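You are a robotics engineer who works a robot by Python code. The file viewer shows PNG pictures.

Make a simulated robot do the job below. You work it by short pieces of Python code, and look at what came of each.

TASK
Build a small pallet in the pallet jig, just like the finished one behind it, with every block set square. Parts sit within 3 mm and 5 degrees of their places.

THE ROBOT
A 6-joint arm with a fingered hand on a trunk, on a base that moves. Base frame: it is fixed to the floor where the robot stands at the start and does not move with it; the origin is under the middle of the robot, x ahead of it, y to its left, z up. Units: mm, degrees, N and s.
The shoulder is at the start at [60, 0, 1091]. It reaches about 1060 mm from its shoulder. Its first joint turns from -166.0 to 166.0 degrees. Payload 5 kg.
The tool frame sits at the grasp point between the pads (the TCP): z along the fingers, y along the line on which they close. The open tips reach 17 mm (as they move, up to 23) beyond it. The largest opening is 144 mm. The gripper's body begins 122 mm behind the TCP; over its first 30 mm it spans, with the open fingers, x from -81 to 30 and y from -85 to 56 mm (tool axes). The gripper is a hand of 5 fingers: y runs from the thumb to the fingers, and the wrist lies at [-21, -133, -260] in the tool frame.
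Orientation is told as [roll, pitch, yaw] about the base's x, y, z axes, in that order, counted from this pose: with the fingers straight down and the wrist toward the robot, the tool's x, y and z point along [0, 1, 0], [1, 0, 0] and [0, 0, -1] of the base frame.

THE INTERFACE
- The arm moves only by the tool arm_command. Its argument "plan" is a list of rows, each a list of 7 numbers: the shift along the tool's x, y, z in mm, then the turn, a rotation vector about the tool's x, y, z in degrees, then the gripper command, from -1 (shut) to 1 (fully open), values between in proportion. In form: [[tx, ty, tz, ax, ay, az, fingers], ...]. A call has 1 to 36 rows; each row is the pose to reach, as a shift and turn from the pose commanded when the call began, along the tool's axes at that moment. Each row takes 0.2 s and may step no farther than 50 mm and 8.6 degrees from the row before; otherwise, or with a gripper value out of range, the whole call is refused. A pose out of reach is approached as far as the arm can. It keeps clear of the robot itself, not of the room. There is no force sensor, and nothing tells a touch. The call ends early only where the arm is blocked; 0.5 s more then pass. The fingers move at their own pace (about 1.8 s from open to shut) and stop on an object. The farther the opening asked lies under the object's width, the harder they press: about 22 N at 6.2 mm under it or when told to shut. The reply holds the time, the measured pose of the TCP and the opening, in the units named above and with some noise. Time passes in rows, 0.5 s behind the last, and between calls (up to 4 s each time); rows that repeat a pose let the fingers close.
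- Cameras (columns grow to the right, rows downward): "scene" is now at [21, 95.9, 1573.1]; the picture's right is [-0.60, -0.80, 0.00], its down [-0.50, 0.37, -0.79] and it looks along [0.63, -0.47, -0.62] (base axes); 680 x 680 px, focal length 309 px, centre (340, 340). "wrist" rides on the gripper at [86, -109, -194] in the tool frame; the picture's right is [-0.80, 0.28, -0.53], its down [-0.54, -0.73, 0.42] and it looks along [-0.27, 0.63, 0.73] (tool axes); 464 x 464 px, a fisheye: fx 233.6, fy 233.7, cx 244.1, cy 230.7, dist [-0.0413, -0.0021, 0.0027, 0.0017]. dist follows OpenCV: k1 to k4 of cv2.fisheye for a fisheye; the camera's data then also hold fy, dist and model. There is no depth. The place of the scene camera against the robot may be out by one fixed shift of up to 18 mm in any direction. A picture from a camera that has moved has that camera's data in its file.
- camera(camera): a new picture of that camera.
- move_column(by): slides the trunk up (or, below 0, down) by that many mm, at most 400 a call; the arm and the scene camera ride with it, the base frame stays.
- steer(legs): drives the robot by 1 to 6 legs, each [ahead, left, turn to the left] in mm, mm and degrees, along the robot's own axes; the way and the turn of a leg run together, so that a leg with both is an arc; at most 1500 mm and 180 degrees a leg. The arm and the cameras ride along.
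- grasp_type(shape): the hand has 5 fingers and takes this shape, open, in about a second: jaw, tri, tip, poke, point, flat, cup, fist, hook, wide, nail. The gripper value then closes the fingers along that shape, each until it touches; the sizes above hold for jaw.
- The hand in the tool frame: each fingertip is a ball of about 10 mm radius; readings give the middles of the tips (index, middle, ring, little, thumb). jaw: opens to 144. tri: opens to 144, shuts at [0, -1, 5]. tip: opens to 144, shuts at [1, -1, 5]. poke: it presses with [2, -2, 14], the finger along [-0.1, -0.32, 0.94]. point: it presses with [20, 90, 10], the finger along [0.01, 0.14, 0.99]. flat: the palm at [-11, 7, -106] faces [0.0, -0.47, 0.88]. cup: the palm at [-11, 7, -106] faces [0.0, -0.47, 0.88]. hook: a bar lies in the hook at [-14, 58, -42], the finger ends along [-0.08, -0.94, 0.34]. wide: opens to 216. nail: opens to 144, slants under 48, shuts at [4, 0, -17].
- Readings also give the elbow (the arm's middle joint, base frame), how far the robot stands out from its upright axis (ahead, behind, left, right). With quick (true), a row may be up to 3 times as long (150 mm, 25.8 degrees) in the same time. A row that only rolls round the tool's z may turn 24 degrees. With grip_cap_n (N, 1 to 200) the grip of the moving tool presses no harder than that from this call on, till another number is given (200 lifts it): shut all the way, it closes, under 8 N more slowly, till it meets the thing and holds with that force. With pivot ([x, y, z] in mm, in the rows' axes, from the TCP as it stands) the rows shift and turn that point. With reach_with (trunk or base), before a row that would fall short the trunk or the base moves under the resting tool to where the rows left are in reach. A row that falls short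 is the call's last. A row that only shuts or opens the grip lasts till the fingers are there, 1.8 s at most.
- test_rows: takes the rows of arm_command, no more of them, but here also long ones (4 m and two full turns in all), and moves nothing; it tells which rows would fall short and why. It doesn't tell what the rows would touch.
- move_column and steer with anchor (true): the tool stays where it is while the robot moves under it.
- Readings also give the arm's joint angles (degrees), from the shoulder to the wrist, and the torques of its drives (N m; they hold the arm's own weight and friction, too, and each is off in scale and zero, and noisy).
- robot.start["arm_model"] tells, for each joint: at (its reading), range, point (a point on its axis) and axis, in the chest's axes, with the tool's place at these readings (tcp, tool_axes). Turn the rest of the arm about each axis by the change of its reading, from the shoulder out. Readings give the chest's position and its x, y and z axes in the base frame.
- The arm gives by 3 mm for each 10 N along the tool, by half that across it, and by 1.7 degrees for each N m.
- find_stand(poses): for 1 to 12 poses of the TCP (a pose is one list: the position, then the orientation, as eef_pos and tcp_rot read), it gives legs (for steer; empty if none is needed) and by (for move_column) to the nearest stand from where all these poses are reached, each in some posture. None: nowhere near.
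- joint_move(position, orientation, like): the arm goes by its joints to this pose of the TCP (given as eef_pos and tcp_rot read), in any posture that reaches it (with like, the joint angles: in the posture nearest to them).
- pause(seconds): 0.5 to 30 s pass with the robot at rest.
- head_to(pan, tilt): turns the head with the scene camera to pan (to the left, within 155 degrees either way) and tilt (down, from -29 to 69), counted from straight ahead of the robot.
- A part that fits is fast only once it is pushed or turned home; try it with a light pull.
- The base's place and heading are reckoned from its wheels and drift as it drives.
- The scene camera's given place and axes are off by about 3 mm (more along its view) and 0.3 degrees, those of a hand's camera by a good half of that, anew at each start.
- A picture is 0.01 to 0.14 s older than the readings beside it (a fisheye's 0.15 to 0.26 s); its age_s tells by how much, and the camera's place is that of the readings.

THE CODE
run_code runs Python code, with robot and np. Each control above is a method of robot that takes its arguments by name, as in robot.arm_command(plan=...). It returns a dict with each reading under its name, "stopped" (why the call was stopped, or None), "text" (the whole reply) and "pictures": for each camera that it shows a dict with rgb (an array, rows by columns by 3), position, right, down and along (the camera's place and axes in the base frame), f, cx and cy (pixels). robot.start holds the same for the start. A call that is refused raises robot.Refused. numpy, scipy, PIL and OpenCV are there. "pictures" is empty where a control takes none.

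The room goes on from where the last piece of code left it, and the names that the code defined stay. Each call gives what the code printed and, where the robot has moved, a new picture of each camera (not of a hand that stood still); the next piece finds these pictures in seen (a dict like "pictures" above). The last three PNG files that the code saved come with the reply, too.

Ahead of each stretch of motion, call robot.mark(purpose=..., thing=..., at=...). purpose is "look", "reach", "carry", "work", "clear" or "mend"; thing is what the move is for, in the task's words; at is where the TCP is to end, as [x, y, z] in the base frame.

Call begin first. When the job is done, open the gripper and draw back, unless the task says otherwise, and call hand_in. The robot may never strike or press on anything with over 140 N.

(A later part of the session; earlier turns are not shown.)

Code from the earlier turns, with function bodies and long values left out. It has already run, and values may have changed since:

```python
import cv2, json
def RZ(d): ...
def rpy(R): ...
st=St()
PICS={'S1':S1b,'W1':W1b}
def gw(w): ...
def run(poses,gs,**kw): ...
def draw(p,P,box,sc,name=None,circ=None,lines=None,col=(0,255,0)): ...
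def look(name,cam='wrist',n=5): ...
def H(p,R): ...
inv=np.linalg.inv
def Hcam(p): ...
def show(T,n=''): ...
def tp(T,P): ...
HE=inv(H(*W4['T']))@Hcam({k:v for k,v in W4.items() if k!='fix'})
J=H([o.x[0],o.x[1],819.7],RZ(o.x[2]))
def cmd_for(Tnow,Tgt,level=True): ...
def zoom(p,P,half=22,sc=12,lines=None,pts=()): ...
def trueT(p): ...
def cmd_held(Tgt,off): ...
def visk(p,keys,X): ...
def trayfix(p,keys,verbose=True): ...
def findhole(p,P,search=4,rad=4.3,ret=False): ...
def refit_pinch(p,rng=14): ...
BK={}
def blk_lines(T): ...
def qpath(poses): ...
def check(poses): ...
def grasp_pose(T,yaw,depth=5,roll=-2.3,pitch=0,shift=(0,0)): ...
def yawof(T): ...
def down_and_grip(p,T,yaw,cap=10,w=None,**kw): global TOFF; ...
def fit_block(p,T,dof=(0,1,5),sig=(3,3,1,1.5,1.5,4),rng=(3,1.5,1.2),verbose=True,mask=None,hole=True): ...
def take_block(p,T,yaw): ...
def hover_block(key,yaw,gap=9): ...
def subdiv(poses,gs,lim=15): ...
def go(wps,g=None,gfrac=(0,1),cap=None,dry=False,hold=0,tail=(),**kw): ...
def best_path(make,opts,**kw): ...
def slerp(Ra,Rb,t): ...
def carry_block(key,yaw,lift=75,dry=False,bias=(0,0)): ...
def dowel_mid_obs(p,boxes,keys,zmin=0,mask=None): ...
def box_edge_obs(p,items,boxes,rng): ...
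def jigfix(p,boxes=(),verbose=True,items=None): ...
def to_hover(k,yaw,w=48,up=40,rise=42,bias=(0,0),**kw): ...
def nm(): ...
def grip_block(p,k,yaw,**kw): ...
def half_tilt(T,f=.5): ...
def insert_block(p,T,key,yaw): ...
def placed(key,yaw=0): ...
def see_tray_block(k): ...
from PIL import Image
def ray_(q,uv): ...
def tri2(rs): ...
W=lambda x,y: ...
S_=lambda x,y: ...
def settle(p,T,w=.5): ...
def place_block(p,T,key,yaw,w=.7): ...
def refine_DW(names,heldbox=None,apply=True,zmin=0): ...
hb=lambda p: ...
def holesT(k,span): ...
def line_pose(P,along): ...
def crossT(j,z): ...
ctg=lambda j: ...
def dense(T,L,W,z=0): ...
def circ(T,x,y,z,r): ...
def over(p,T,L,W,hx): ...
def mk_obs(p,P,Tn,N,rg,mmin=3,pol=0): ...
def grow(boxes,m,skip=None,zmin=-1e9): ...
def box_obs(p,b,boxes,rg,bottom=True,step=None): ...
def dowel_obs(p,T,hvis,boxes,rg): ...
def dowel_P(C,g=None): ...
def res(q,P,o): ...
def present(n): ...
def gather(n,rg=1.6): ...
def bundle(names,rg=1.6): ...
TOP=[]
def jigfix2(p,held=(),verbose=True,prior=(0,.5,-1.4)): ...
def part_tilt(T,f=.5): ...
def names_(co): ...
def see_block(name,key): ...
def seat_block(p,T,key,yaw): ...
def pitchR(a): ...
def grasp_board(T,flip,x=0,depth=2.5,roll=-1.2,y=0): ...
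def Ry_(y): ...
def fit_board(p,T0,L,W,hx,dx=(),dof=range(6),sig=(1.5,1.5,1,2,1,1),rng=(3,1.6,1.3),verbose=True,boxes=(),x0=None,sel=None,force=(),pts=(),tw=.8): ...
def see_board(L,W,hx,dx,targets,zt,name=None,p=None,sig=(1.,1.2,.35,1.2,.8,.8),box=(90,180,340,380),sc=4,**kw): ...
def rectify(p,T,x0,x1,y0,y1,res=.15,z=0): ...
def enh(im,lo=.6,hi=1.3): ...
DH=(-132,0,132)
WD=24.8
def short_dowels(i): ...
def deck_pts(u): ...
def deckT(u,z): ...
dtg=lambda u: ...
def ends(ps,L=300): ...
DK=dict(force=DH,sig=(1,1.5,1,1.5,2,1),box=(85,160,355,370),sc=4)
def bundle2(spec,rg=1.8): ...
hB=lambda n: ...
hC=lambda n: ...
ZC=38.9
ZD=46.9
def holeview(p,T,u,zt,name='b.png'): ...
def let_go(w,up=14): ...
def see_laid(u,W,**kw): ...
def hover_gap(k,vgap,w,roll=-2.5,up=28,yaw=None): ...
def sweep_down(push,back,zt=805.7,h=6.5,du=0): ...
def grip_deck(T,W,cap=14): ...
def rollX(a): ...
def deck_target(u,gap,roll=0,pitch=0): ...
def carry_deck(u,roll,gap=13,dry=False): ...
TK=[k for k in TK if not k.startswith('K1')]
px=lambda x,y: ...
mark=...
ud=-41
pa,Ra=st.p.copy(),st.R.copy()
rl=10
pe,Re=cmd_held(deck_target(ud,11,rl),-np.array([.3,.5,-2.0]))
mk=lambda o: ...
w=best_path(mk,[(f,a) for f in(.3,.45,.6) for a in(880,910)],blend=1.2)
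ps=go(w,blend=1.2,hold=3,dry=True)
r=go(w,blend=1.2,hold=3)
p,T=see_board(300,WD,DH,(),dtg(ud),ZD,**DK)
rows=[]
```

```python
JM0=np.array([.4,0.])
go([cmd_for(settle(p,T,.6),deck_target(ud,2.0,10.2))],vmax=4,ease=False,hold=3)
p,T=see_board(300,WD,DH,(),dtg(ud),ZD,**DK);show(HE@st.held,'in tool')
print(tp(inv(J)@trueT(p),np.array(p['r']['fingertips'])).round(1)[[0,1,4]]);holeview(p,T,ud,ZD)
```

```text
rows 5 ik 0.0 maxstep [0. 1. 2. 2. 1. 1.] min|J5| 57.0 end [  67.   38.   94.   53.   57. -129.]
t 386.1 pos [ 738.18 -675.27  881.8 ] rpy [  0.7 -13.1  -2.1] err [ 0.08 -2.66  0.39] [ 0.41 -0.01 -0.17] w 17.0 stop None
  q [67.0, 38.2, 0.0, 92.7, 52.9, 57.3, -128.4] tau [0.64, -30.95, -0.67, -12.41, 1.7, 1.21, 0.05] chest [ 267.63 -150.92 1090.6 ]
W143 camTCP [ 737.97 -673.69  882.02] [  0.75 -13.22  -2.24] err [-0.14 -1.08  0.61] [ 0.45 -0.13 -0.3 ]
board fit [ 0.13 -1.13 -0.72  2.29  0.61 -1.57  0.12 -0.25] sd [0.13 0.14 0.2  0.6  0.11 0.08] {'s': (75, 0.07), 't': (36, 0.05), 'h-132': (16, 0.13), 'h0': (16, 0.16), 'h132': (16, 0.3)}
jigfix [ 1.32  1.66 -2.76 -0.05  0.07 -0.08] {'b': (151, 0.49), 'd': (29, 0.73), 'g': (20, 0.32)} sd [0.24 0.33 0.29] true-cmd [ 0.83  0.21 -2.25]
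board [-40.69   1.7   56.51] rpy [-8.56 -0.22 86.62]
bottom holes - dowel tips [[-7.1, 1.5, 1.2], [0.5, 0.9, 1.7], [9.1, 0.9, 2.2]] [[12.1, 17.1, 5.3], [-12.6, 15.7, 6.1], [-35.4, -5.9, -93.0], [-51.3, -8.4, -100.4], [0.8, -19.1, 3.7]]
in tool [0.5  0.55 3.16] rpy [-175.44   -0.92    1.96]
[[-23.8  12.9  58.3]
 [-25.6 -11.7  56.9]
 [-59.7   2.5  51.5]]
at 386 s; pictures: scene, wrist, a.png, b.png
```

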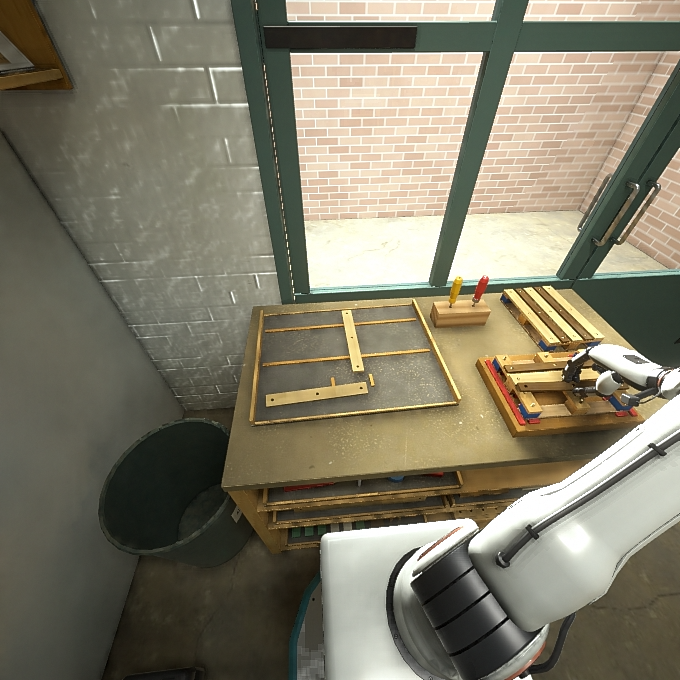

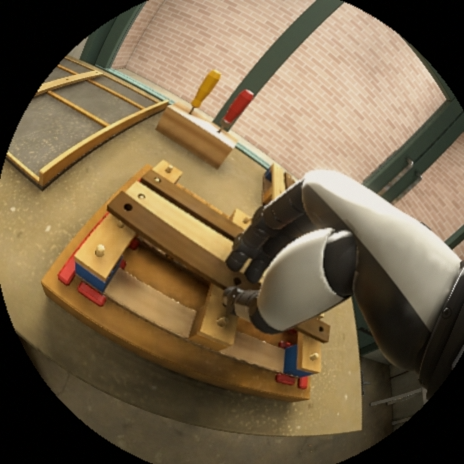

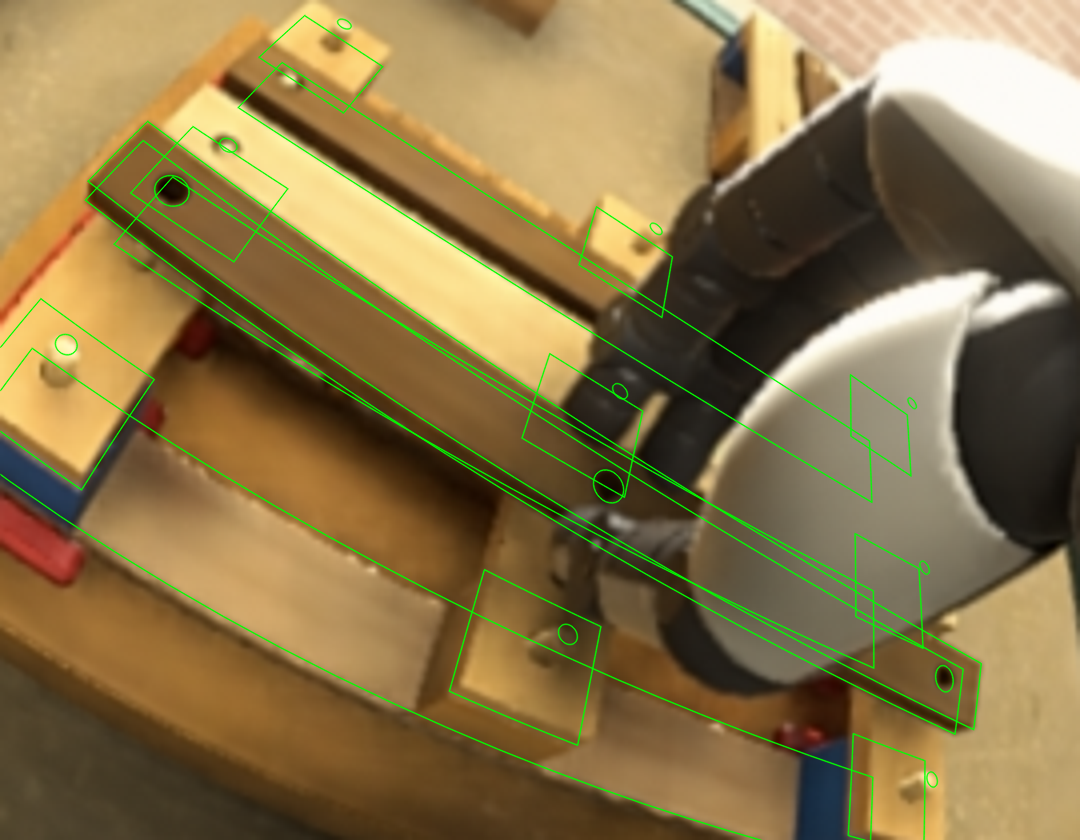

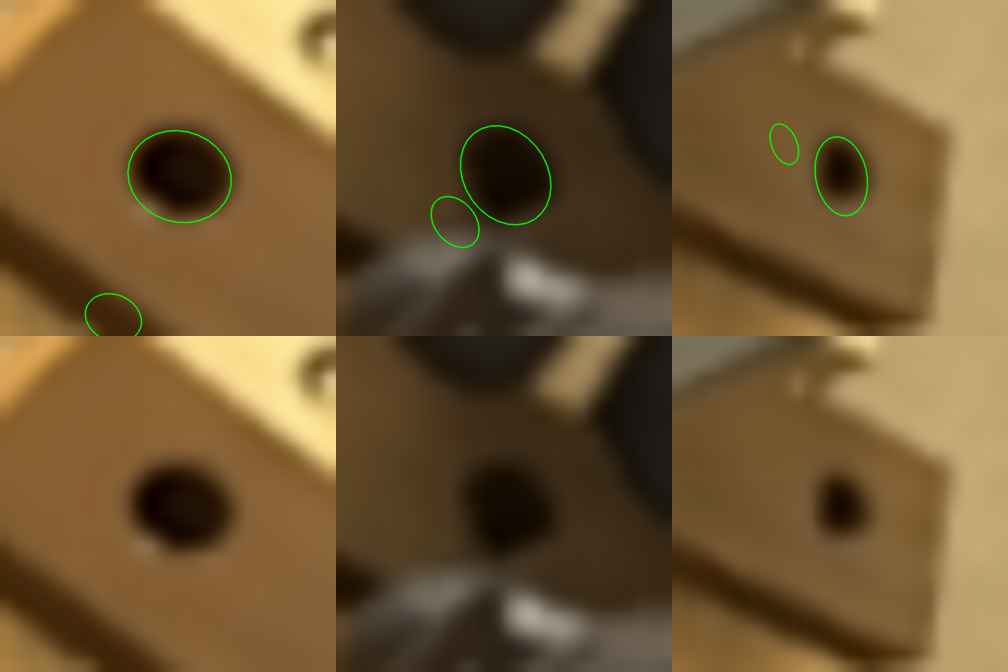

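```python
st.held0=st.held.copy()
Tg=deck_target(ud,10.5,9.,3.);print(np.array([tp(inv(J)@Tg,[x,0,-8])-[*t,ZD] for x,t in dtg(ud)]).round(1).tolist())
Ts=settle(p,T,.6);Ts[2,3]-=.8
mark('mend',st.thing,cmd_for(Ts,Tg)[0])
w=[cmd_for(Ts,deck_target(ud,7.5,8.7,.3)),cmd_for(Ts,Tg)]
w[0]=(w[0][0],slerp(st.R,w[0][1],.35))
go(w,vmax=5,ease=False,hold=3)
p,T=see_board(300,WD,DH,(),dtg(ud),ZD,**DK);show(HE@st.held,'in tool')
print(tp(inv(J)@trueT(p),np.array(p['r']['fingertips'])).round(1)[[0,1,4]]);holeview(p,T,ud,ZD)
```

```text
[[0.3, 0.3, 16.4], [-0.2, -0.2, 9.5], [0.3, -0.2, 2.6]]
rows 5 ik 0.0 maxstep [0. 1. 1. 1. 1. 4.] min|J5| 57.0 end [  67.   37.   94.   52.   58. -134.]
t 387.6 pos [ 738.25 -674.1   889.8 ] rpy [ -2.8 -13.4   2.1] err [ 0.62 -1.1  -0.21] [ 0.24 -0.01 -0.31] w 14.5 stop None
  q [67.0, 37.3, 0.0, 92.9, 52.1, 58.4, -132.8] tau [0.04, -32.59, -0.52, -14.97, 2.23, 1.7, 0.18] chest [ 267.75 -150.98 1090.6 ]
W144 camTCP [ 740.29 -674.81  890.16] [ -2.74 -13.52   2.16] err [ 2.66 -1.8   0.15] [ 0.3  -0.12 -0.23]
board fit [ 0.26  0.15 -0.1  -0.49  0.26  0.74  0.2  -0.24] sd [0.14 0.14 0.2  0.63 0.11 0.08] {'s': (75, 0.15), 't': (36, 0.09), 'h-132': (16, 0.16), 'h0': (12, 0.18), 'h132': (13, 0.26)}
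jigfix [-0.28  2.08 -3.3  -0.05  0.11 -0.01] {'b': (156, 0.42), 'd': (29, 0.41), 'g': (19, 0.12)} sd [0.24 0.32 0.28] true-cmd [ 2.06  0.13 -3.37]
board [-40.07   1.39  63.84] rpy [-9.4   3.52 90.97]
bottom holes - dowel tips [[3.6, 0.8, 17.2], [1.2, 0.2, 9.1], [-0.2, 0.1, 1.0]] [[12.1, 16.8, 5.5], [-13.2, 14.4, 5.2], [-35.4, -5.9, -93.0], [-52.2, -6.4, -99.8], [1.5, -19.6, 3.8]]
in tool [0.76 0.41 3.25] rpy [-175.91   -1.13    1.21]
[[-24.1  13.5  64.9]
 [-25.4 -11.9  65.8]
 [-59.4   1.1  58.6]]
at 388 s; pictures: scene, wrist, a.png, b.png
```

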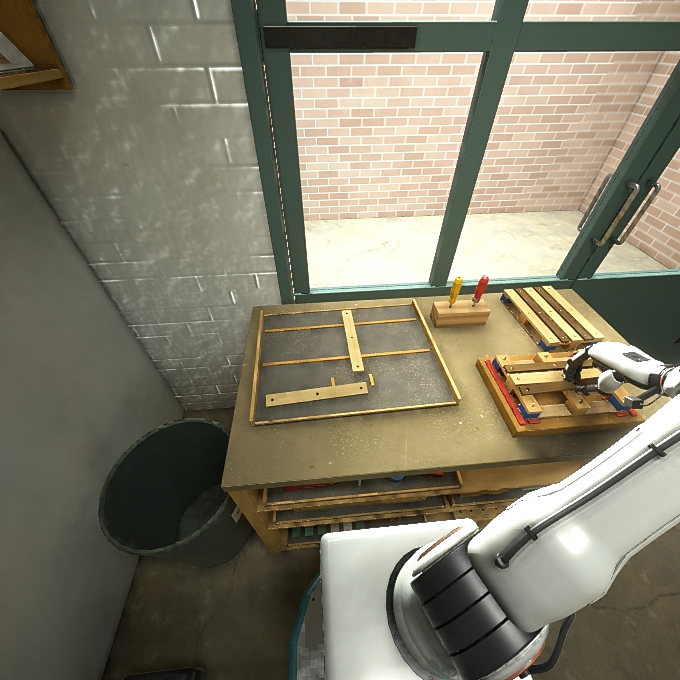

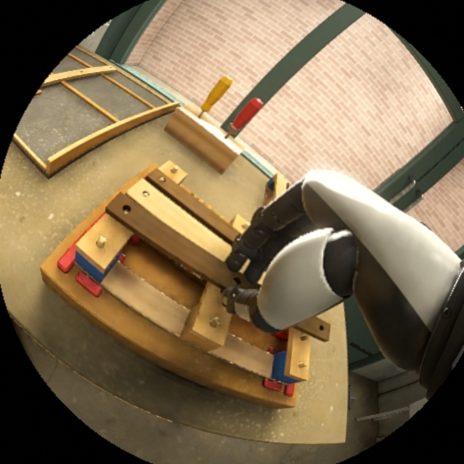

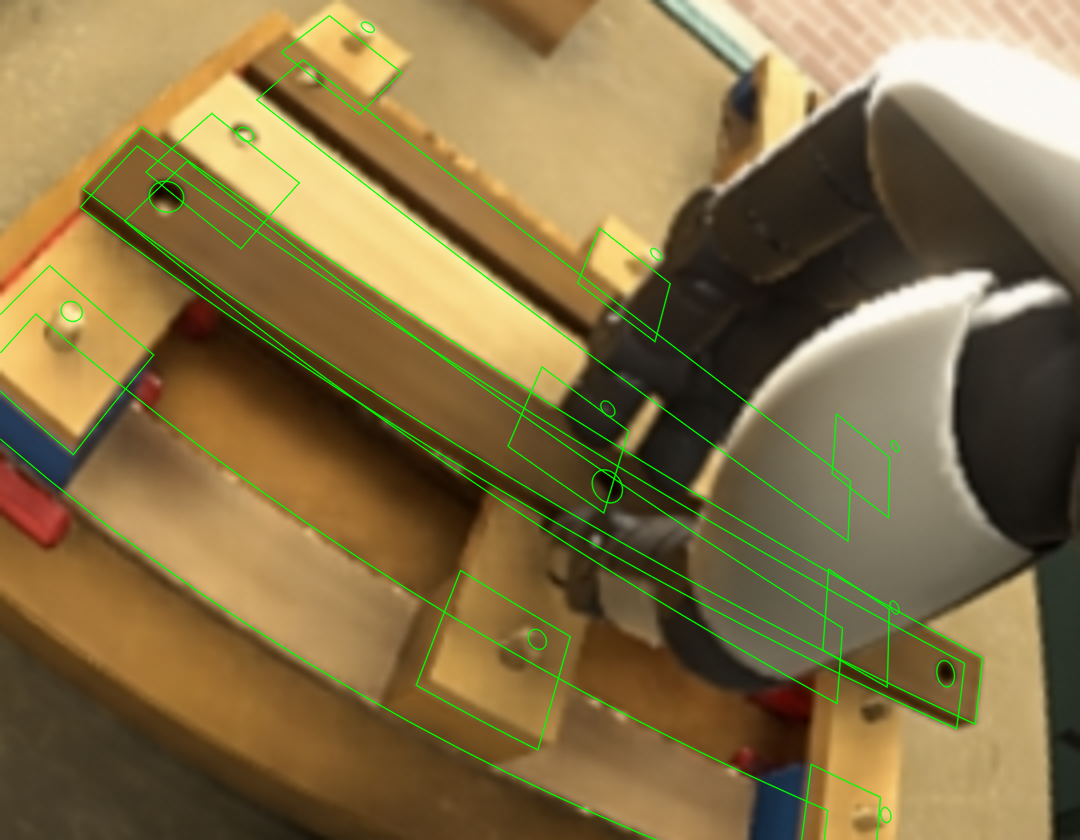

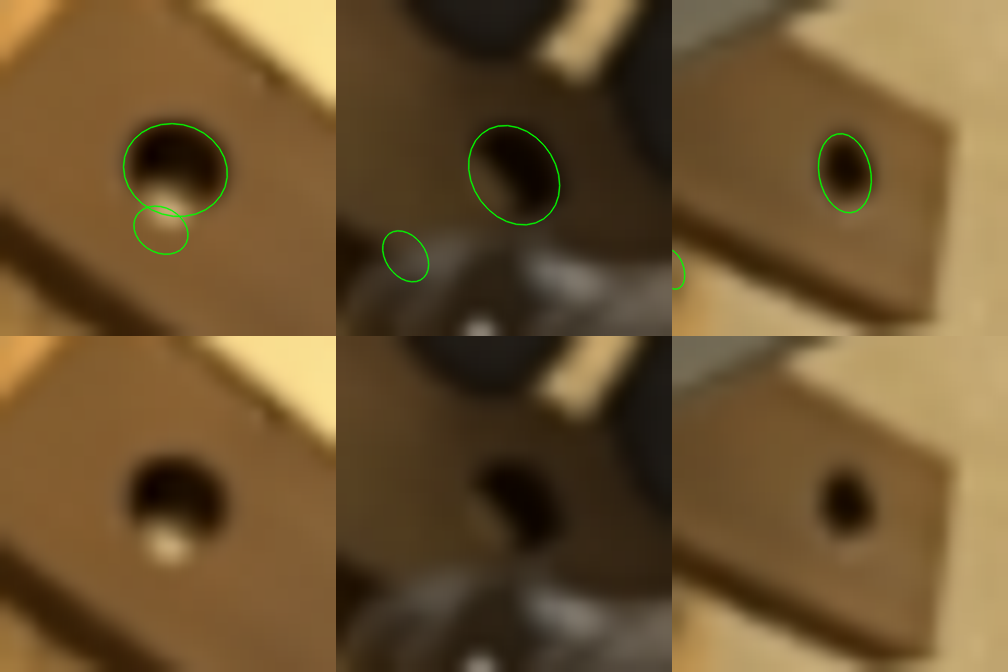

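```python
ims=[]
for k in('W141','W142','W143','W144'):
    a=PICS[k]['rgb'][245:330,205:275].astype(np.float32);a=np.clip(255*(a/160)**.65,0,255).astype(np.uint8)
    ims.append(cv2.resize(a,None,fx=6,fy=6,interpolation=cv2.INTER_CUBIC))
Image.fromarray(np.vstack([np.hstack(ims[:2]),np.hstack(ims[2:])])).save('a.png')
```

```text
at 388 s; pictures: a.png
```

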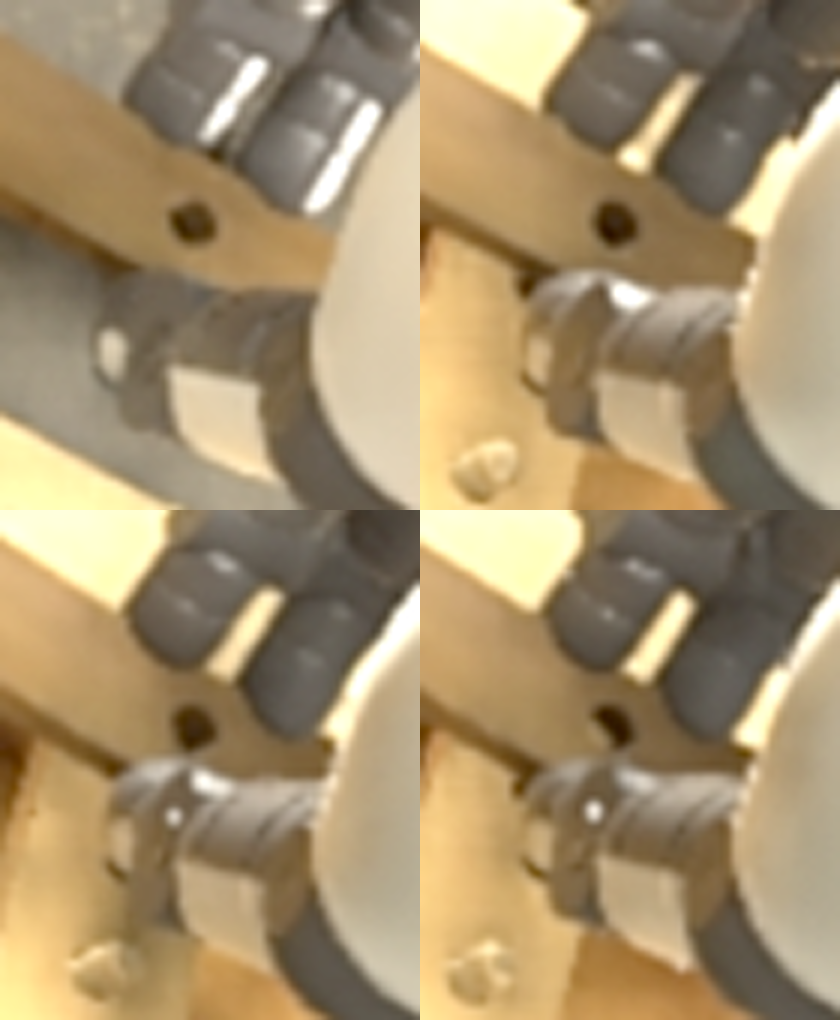

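```python
st.held0=st.held.copy()
pa,Ra=st.p.copy(),st.R.copy();Rb=RZ(-.6)@Ra;mark('carry',st.thing,pa+[0,0,-6])
seq=[(.3,-1.6),(.75,-4.2),(1,-6.2),(1,-6.2),(1,-6.2)]
ps=[(pa+[-.4*f,0,dz],slerp(Ra,Rb,f)) for f,dz in seq];assert check(ps);r=run(ps,[st.g]*len(ps))
p,T=see_board(300,WD,DH,(),dtg(ud),ZD,**DK);show(HE@st.held,'in tool')
print(tp(inv(J)@trueT(p),np.array(p['r']['fingertips'])).round(1)[[0,1,4]]);holeview(p,T,ud,ZD)
```

```text
rows 5 ik 0.0 maxstep [0. 0. 1. 1. 0. 1.] min|J5| 58.0 end [  67.   37.   94.   54.   58. -134.]
t 388.6 pos [ 739.46 -673.63  882.8 ] rpy [ -2.7 -13.2   1.6] err [ 2.23 -0.62 -1.01] [ 0.33  0.19 -0.18] w 14.5 stop None
  q [67.0, 37.7, 0.0, 93.3, 53.1, 57.7, -133.3] tau [0.39, -32.92, -0.22, -13.76, 2.18, 1.65, 0.15] chest [ 267.66 -151.01 1090.6 ]
W145 camTCP [ 738.93 -674.31  882.46] [ -2.65 -13.38   1.64] err [ 1.7  -1.3  -1.36] [ 0.38  0.01 -0.13]
board fit [-0.01 -0.23 -0.09 -1.84 -0.17 -0.33  0.39 -0.24] sd [0.13 0.15 0.2  0.65 0.11 0.08] {'s': (73, 0.13), 't': (36, 0.05), 'h-132': (16, 0.15), 'h0': (16, 0.06), 'h132': (11, 0.25)}
jigfix [ 0.65  1.83 -1.65 -0.06  0.11 -0.01] {'b': (153, 0.53), 'd': (28, 0.5), 'g': (20, 0.27)} sd [0.24 0.33 0.3 ] true-cmd [ 2.01  0.33 -3.2 ]
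board [-40.3    1.55  57.76] rpy [-11.11   3.23  90.18]
bottom holes - dowel tips [[1.8, 0.9, 10.5], [1.3, 0.3, 3.0], [1.6, 0.3, -4.4]] [[12.1, 16.8, 5.5], [-13.2, 14.4, 5.2], [-35.4, -5.9, -93.0], [-52.2, -6.4, -99.8], [1.5, -19.6, 3.8]]
in tool [0.74 0.63 3.36] rpy [-177.76   -0.98    1.55]
[[-24.5  13.5  58.9]
 [-26.  -11.8  59.8]
 [-59.9   1.4  52.7]]
at 389 s; pictures: scene, wrist, a.png, b.png
```

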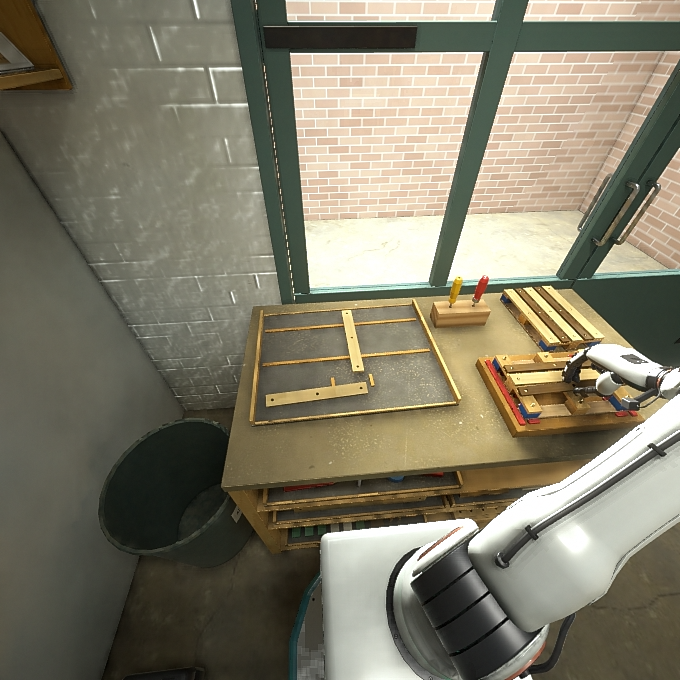

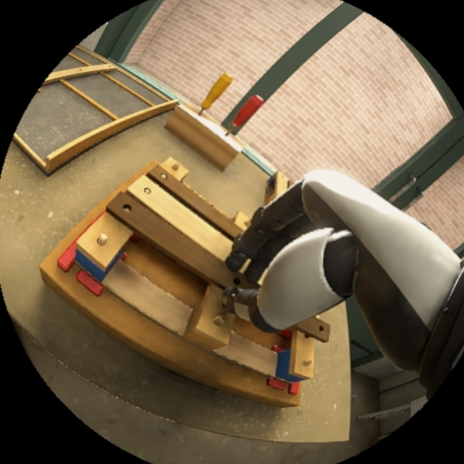

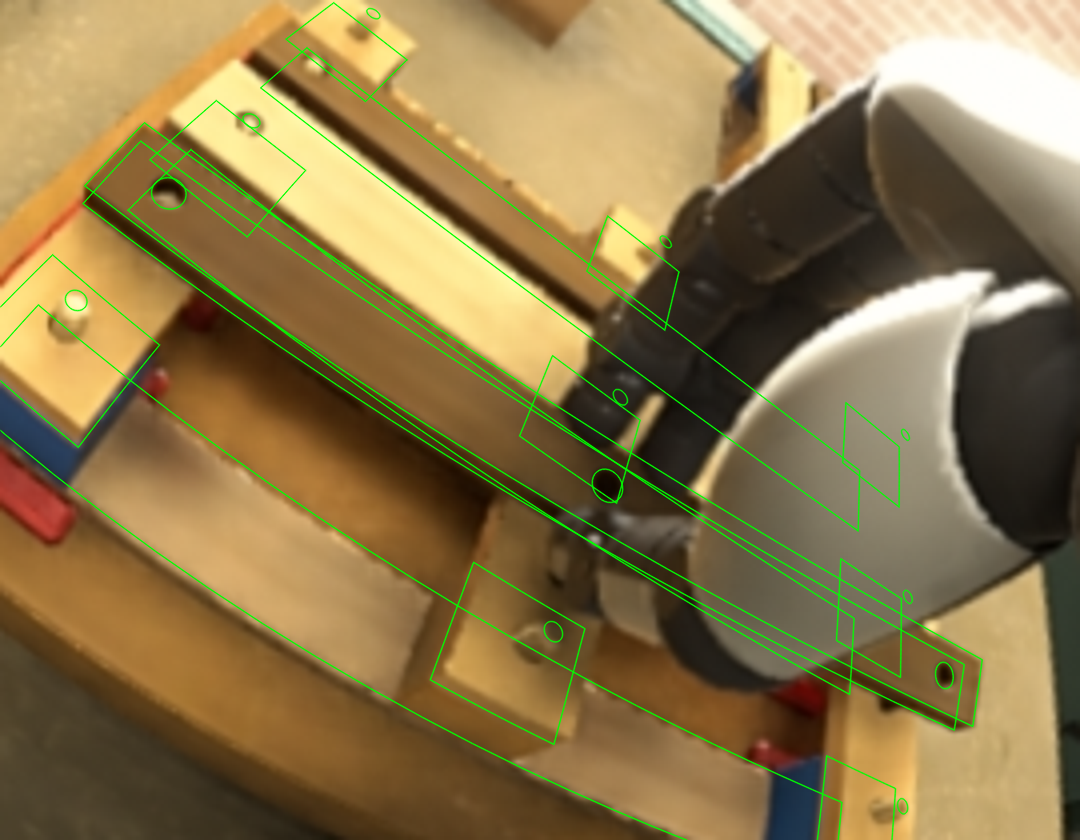

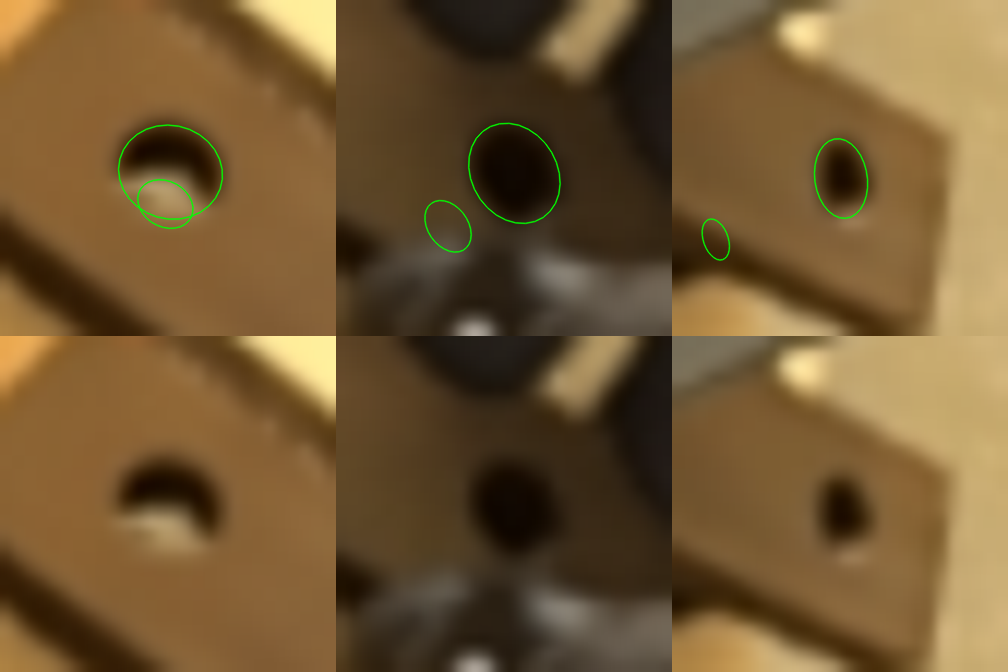

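```python
pa,Ra=st.p+[-.5,0,0],st.R.copy();mark('clear',st.thing,pa+[0,0,12])
r=run([(pa,Ra),(pa,Ra),(pa,Ra),(pa+[0,0,5],Ra),(pa+[0,0,12],Ra),(pa+[0,0,12],Ra)],[st.g,gw(24.5),gw(24.5),gw(30),gw(30),gw(30)])
p,T=see_laid(ud,WD)
```

```text
t 391.0 pos [ 739.18 -674.76  895.9 ] rpy [ -2.7 -13.2   1.6] err [ 2.45 -1.75  0.09] [ 0.33  0.19 -0.18] w 29.8 stop None
  q [67.0, 36.6, 0.0, 93.1, 51.9, 58.3, -131.9] tau [-0.41, -31.95, 0.02, -14.88, 2.24, 1.69, 0.17] chest [ 267.66 -151.01 1090.6 ]
W146 camTCP [ 738.98 -673.02  895.16] [ -2.61 -13.37   1.73] err [ 2.25 -0.01 -0.65] [ 0.42  0.03 -0.03]
jigfix [ 0.54  0.24 -2.32 -0.02  0.12 -0.09] {'b': (164, 0.43), 'd': (32, 0.47), 'g': (24, 0.25)} sd [0.24 0.33 0.27] true-cmd [ 2.33 -0.05 -3.25]
board fit [-0.9   0.49  0.54 -0.57 -0.43  0.31  0.37  0.  ] sd [0.43 0.48 0.59 0.59 0.31 0.24] {'s': (81, 0.14), 't': (36, 0.05)}
laid [-40.81  -0.32  47.44] rpy [-0.57 -0.43 90.46]
heights over the seat [-0.5  0.5  1.5]
at 391 s; pictures: scene, wrist, b.png, a.png
```

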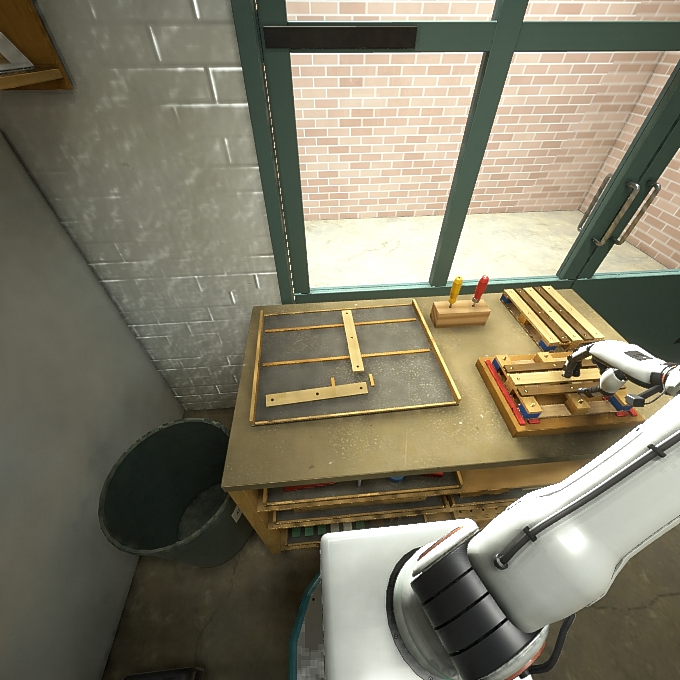

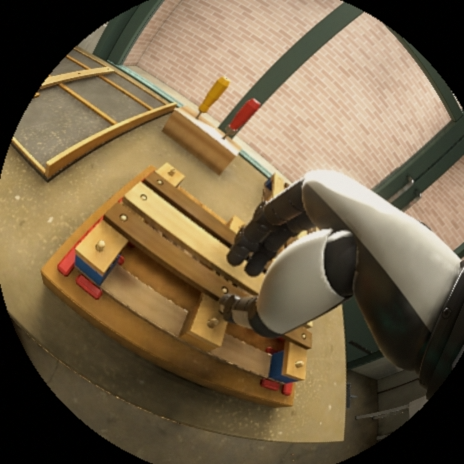

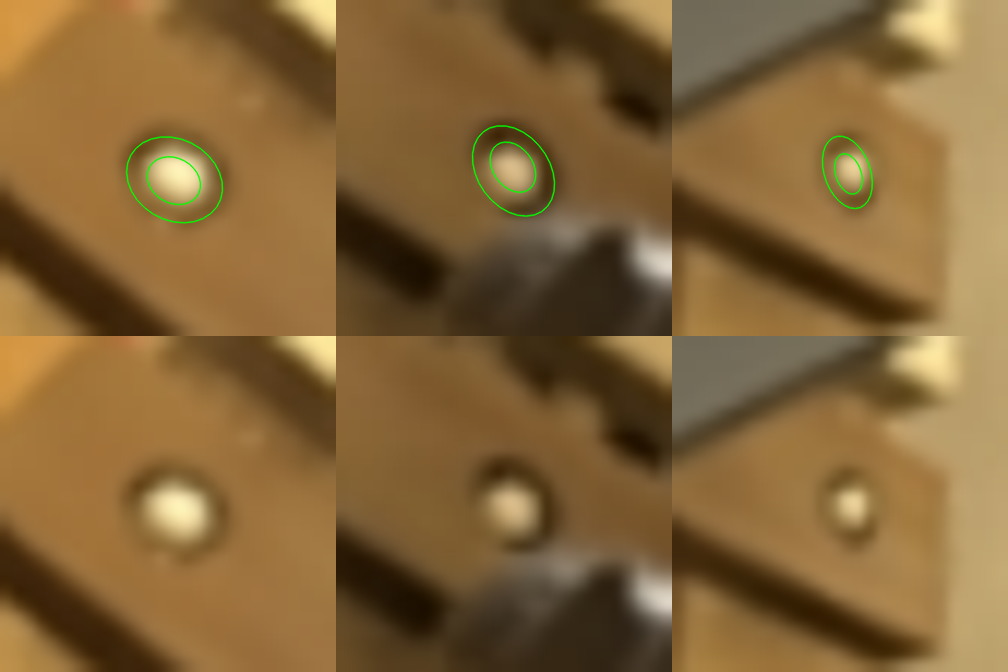

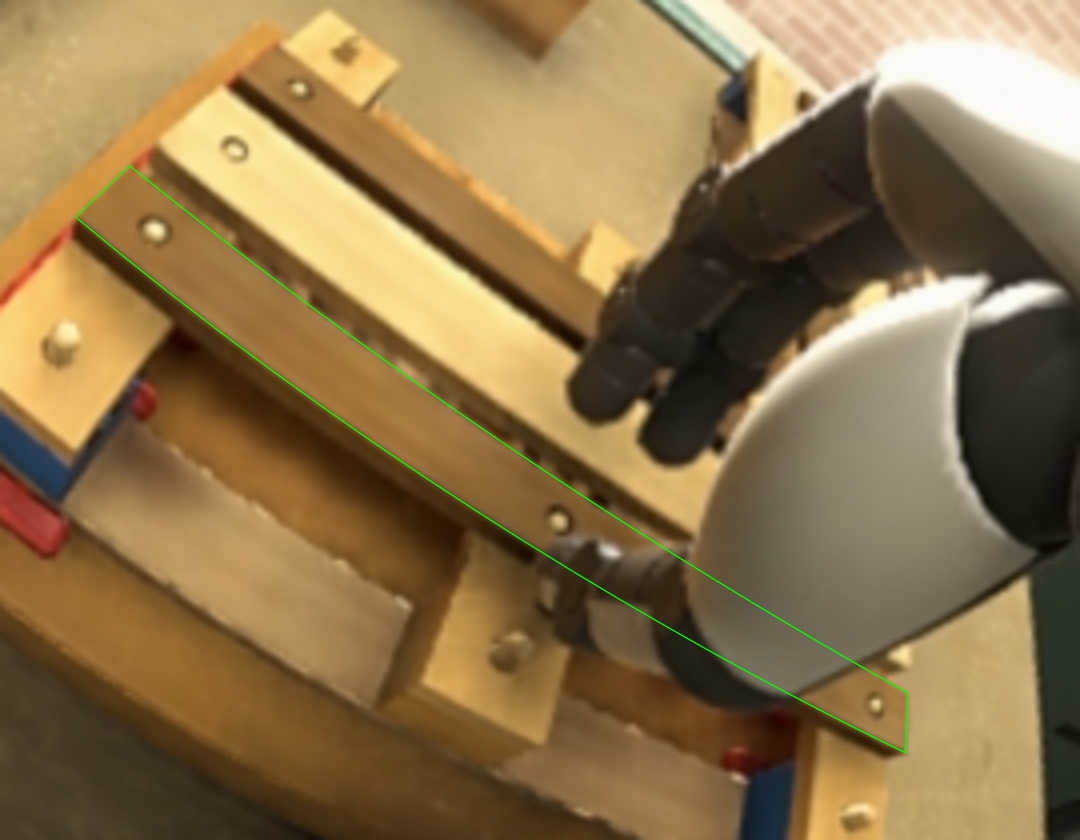

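```python
TOP.append((deckT(-41,ZD),300,WD,8))
st.thing='light deck board';TOFF=np.array([3.3,-1.5,1.])
p=hover_gap('D2',-106.4-35.3,47,roll=-1.,up=22)
T=BK['D2']@H([0,0,0],RZ(180));T=fit_board(p,T,300,36,DH,sig=(3,3,2,2,1,2),force=(132,-132));show(T,'D2');show(HE@inv(Hcam(p))@T,'in tool')
draw(p,[],(85,160,355,370),4,'b.png',lines=[dense(T,300,36)]+[circ(T,x,0,0,4.5) for x in DH])
```

```text
rows 21 ik 0.0 maxstep [ 4.  7. 10.  3.  5.  1.] min|J5| 58.0 end [   6.   74.   29.    7.  101. -136.]
t 396.4 pos [1061.46 -108.41  833.6 ] rpy [ 0.  -1.  90.6] err [ 3.95 -3.13  2.79] [-0.   -0.   -0.25] w 45.3 stop None
  q [6.7, 75.3, 0.0, 27.2, 5.9, 102.4, -135.8] tau [-0.94, -41.73, -0.2, -16.03, 2.56, 1.56, 0.08] chest [ 269.22 -149.28 1091.9 ]
W147 camTCP [1061.6  -107.85  832.89] [-0.02 -1.07 90.53] err [ 4.1  -2.56  2.08] [ 0.07 -0.02 -0.33]
fix [ 0.13 -0.43 -0.16 -0.   -0.06  0.01] res px [0.42 0.19 0.09 0.38 0.15]
['D3r', 'D3m', 'D3l', 'D2n', 'D2m'] true-cmd [ 4.4  -2.98  2.01]
[[1048.7   -75.89  828.11]
 [1073.09  -74.55  827.26]
 [1063.83 -143.07  828.17]] [[12.9, 32.4, 5.3], [-11.5, 33.5, 6.2], [-36.7, -9.9, -79.3], [-50.6, -10.5, -87.7], [-1.6, -34.9, 4.0]]
board fit [ 0.68 -0.42  1.06 -1.32  0.57 -0.36 -0.47 -0.26] sd [0.14 0.14 0.25 0.62 0.14 0.08] {'s': (81, 0.23), 't': (30, 0.21), 'h-132': (15, 0.22), 'h0': (16, 0.22), 'h132': (16, 0.34)}
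D2 [1060.63 -105.95  806.11] rpy [  -1.32    0.56 -179.51]
in tool [ 1.28  1.83 26.75] rpy [179.75  -0.49   0.04]
at 396 s; pictures: scene, wrist, a.png, b.png
```

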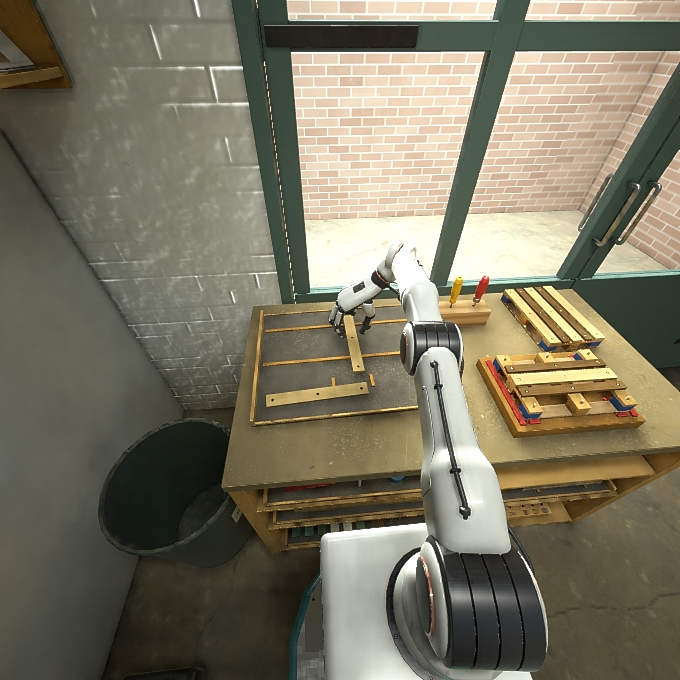

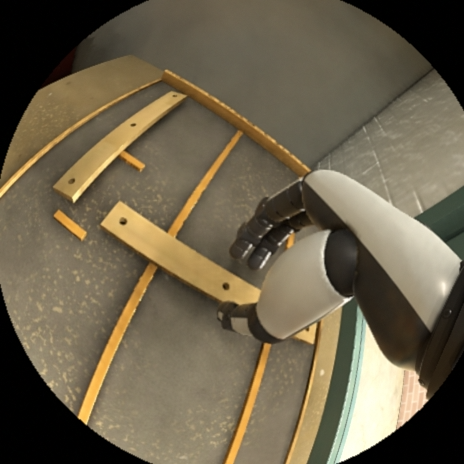

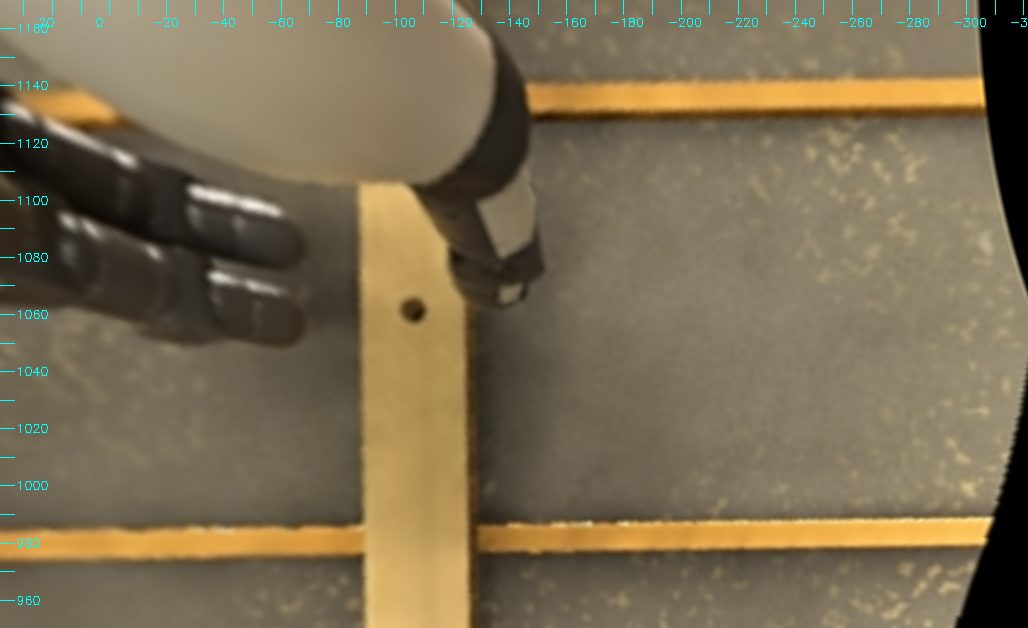

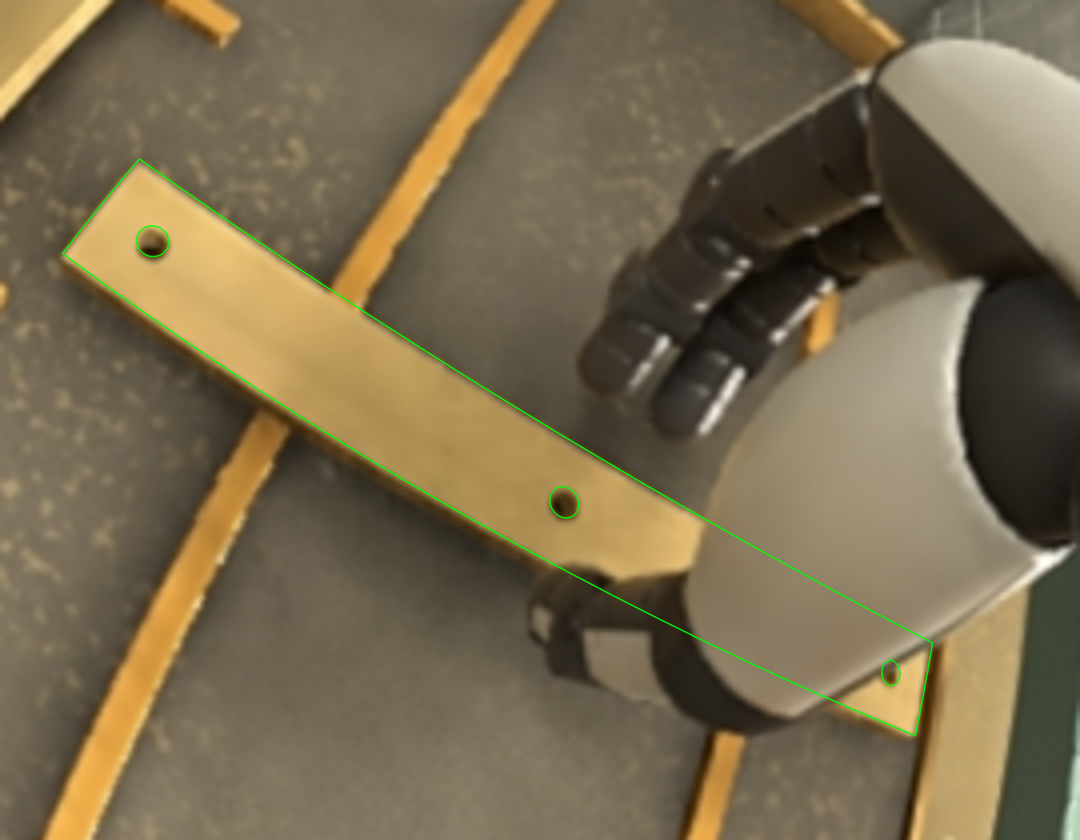

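```python
pa,Ra=st.p.copy(),st.R.copy();pb=np.array([1057.4,-103.4,807.3])
ps=[(pa+(pb-pa)*np.array([min(1,f*1.6)]*2+[f]),Ra) for f in(.25,.6,.87,1,1,1)]
assert check(ps);r=run(ps,[st.g]*len(ps))
p=look(nm());trayfix(p,TK);st.tips=tp(trueT(p),np.array(r['fingertips'])[[0,1,4]]);print(st.tips,trueT(p)[:3,3])
T2=fit_board(p,BK['D2']@H([0,0,0],RZ(180)),300,36,DH,sig=(3,3,3,3,2,2),force=DH);show(T2,'D2 free fit');show(HE@inv(Hcam(p))@T2,'in tool')
draw(p,[],(85,160,355,370),4,'b.png',lines=[dense(T2,300,36)]+[circ(T2,x,0,0,4.5) for x in DH])
```

```text
rows 6 ik 0.0 maxstep [0. 1. 3. 1. 3. 0.] min|J5| 98.0 end [   6.   76.   30.    8.   98. -136.]
t 397.7 pos [1059.96 -105.21  808.8 ] rpy [ 0.  -1.  90.6] err [ 2.56 -1.81  1.5 ] [-0.   -0.   -0.25] w 45.3 stop None
  q [6.4, 77.1, 0.0, 27.2, 7.0, 100.4, -135.8] tau [0.39, -41.57, -0.47, -15.22, 2.53, 1.41, 0.03] chest [ 269.13 -149.31 1092.  ]
W148 camTCP [1060.52 -104.3   809.31] [ 0.08 -1.06 90.51] err [ 3.12 -0.9   2.01] [ 0.06  0.08 -0.35]
fix [ 0.88 -1.37 -1.66  0.04 -0.02  0.04] res px [0.35 0.06 0.28 0.1 ]
['D3r', 'D3m', 'D3l', 'D2n'] true-cmd [ 3.97 -2.08  0.47]
[[1048.16  -73.12  803.1 ]
 [1072.55  -71.76  802.2 ]
 [1063.3  -140.28  803.1 ]] [1061.37 -105.48  807.77]
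board fit [ 0.26 -0.09  0.36  0.28  0.17 -0.17 -0.05 -0.26] sd [0.12 0.13 0.2  0.5  0.11 0.07] {'s': (45, 0.05), 't': (36, 0.05), 'h-132': (16, 0.09), 'h0': (16, 0.11), 'h132': (16, 0.1)}
D2 free fit [1061.06 -106.27  805.42] rpy [   0.27    0.17 -179.32]
in tool [ 0.32 -0.83  2.33] rpy [-178.63   -0.23   -0.14]
at 398 s; pictures: scene, wrist, b.png
```

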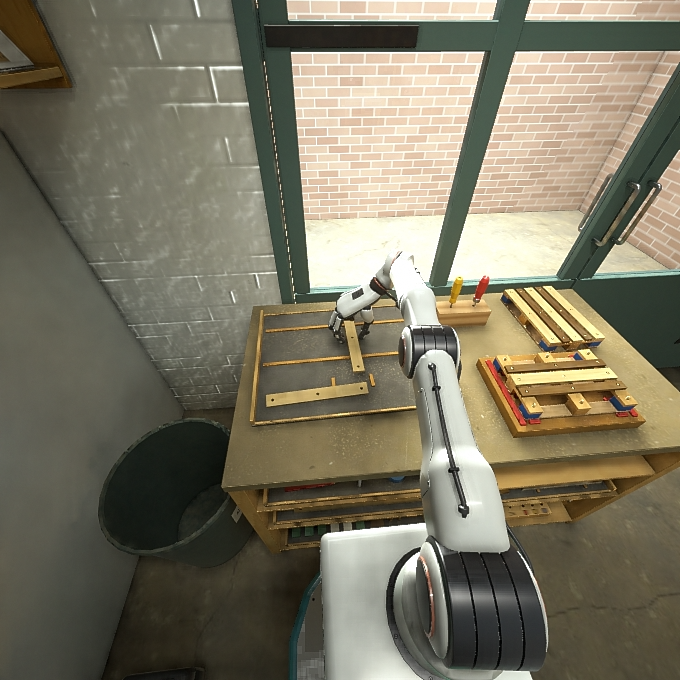

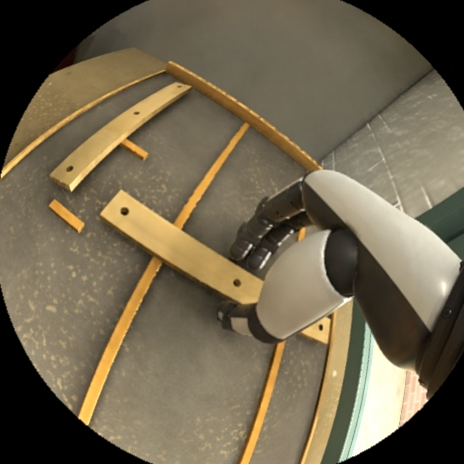

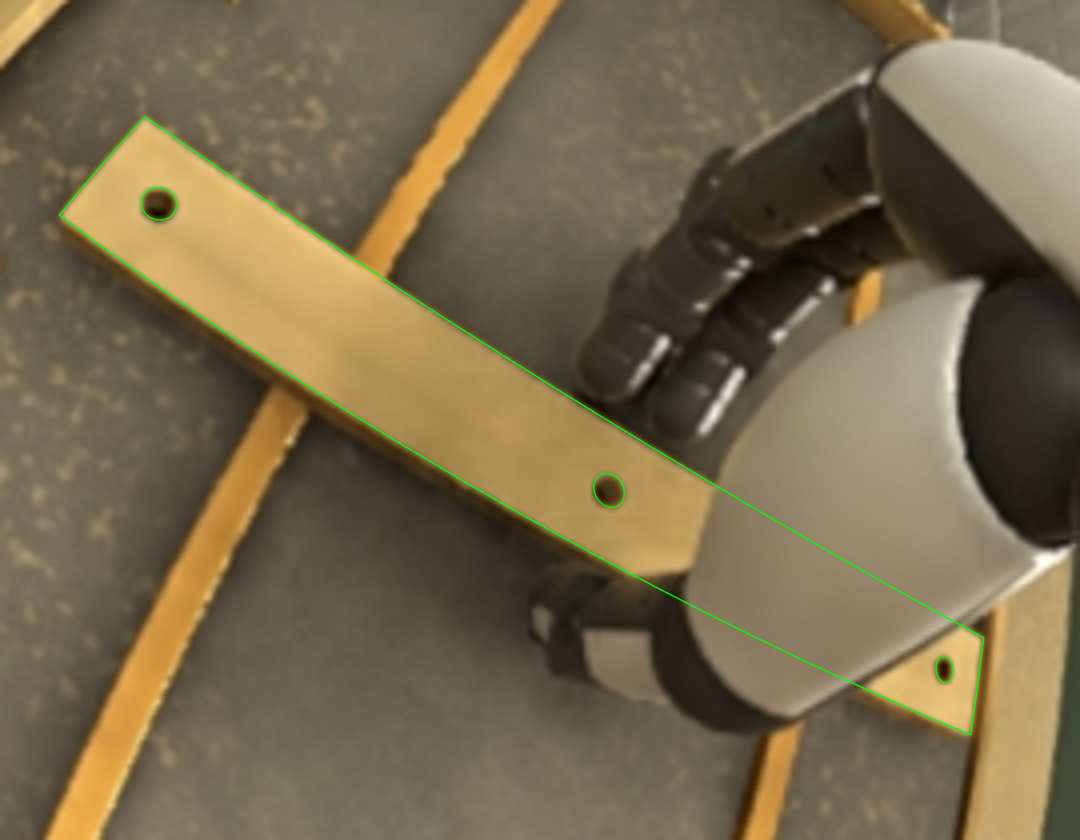

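```python
TK=[k for k in TK if not k.startswith('D2')]
r=run([(st.p,st.R)]*3,[-1]*3,grip_cap_n=14);print(r['fingertips'])
q=look(nm());T=fit_board(q,Hcam(q)@inv(Hcam(p))@T2,300,36,DH,sig=(3,3,1,2,1,2),force=DH);st.held=inv(Hcam(q))@T;st.held0=st.held.copy();show(HE@st.held,'in tool')
ud=-82;rl=11
if 29<r['gripper_width']<33.2:
    pe,Re=cmd_held(deck_target(ud,13,rl),-np.array([1.5,0,-3.]));mark('carry',st.thing,pe-[0,0,13])
    pa,Ra=st.p.copy(),st.R.copy();ps=[(pa+[0,0,z],Ra) for z in(2,7,14,18,18,18)];r=run(ps,[st.g]*6)
    q=look(nm());T=fit_board(q,Hcam(q)@st.held0,300,36,DH,sig=(1,1.5,1,2,2,1),force=DH);show(HE@inv(Hcam(q))@T,'in tool');print(r['fingertips'])
draw(q,[],(85,160,355,370),4,'b.png',lines=[dense(T,300,36)]+[circ(T,x,0,0,4.5) for x in DH])
```

```text
t 399.2 pos [1060.09 -105.28  808.8 ] rpy [ 0.  -1.  90.6] err [ 2.69 -1.88  1.5 ] [-0.   -0.   -0.25] w 31.9 stop None
  q [6.5, 77.1, 0.0, 27.2, 7.0, 100.3, -135.8] tau [-0.28, -42.11, -0.48, -15.55, 2.56, 1.64, 0.09] chest [ 269.22 -149.28 1091.9 ]
[[11.5, 24.8, 4.9], [-12.1, 25.8, 5.1], [-34.6, -10.3, -85.7], [-51.1, -10.6, -94.7], [0.0, -27.0, 4.0]]
W149 camTCP [1060.66 -104.36  809.28] [ 0.05 -1.07 90.5 ] err [ 3.26 -0.96  1.98] [ 0.07  0.05 -0.35]
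board fit [ 0.11 -1.29 -0.18 -0.29 -0.24 -1.29  0.21 -0.23] sd [0.12 0.13 0.19 0.48 0.1  0.07] {'s': (71, 0.11), 't': (32, 0.05), 'h-132': (16, 0.11), 'h0': (16, 0.1), 'h132': (16, 0.07)}
in tool [0.43 0.45 2.55] rpy [-178.92   -0.02    1.16]
t 400.8 pos [1059.19 -104.4   825.2 ] rpy [ 0.  -1.  90.6] err [ 1.79 -1.   -0.1 ] [-0.   -0.   -0.25] w 31.7 stop None
  q [6.4, 74.7, 0.0, 29.4, 6.9, 100.5, -135.8] tau [-0.64, -41.82, -0.4, -15.13, 2.56, 1.43, 0.1] chest [ 269.22 -149.28 1092.  ]
W150 camTCP [1059.14 -104.62  826.39] [ 0.04 -1.12 90.58] err [ 1.74 -1.22  1.09] [ 0.12  0.04 -0.28]
board fit [-0.09  0.09 -0.36 -0.11 -0.48  0.45  0.31 -0.25] sd [0.12 0.13 0.19 0.48 0.1  0.07] {'s': (75, 0.12), 't': (34, 0.12), 'h-132': (16, 0.09), 'h0': (16, 0.11), 'h132': (16, 0.15)}
in tool [0.34 0.35 2.91] rpy [-179.04    0.47    0.72]
[[11.5, 24.8, 4.9], [-12.1, 25.8, 5.1], [-36.2, -7.2, -92.5], [-53.1, -8.1, -100.5], [0.0, -27.0, 4.0]]
at 401 s; pictures: scene, wrist, b.png
```

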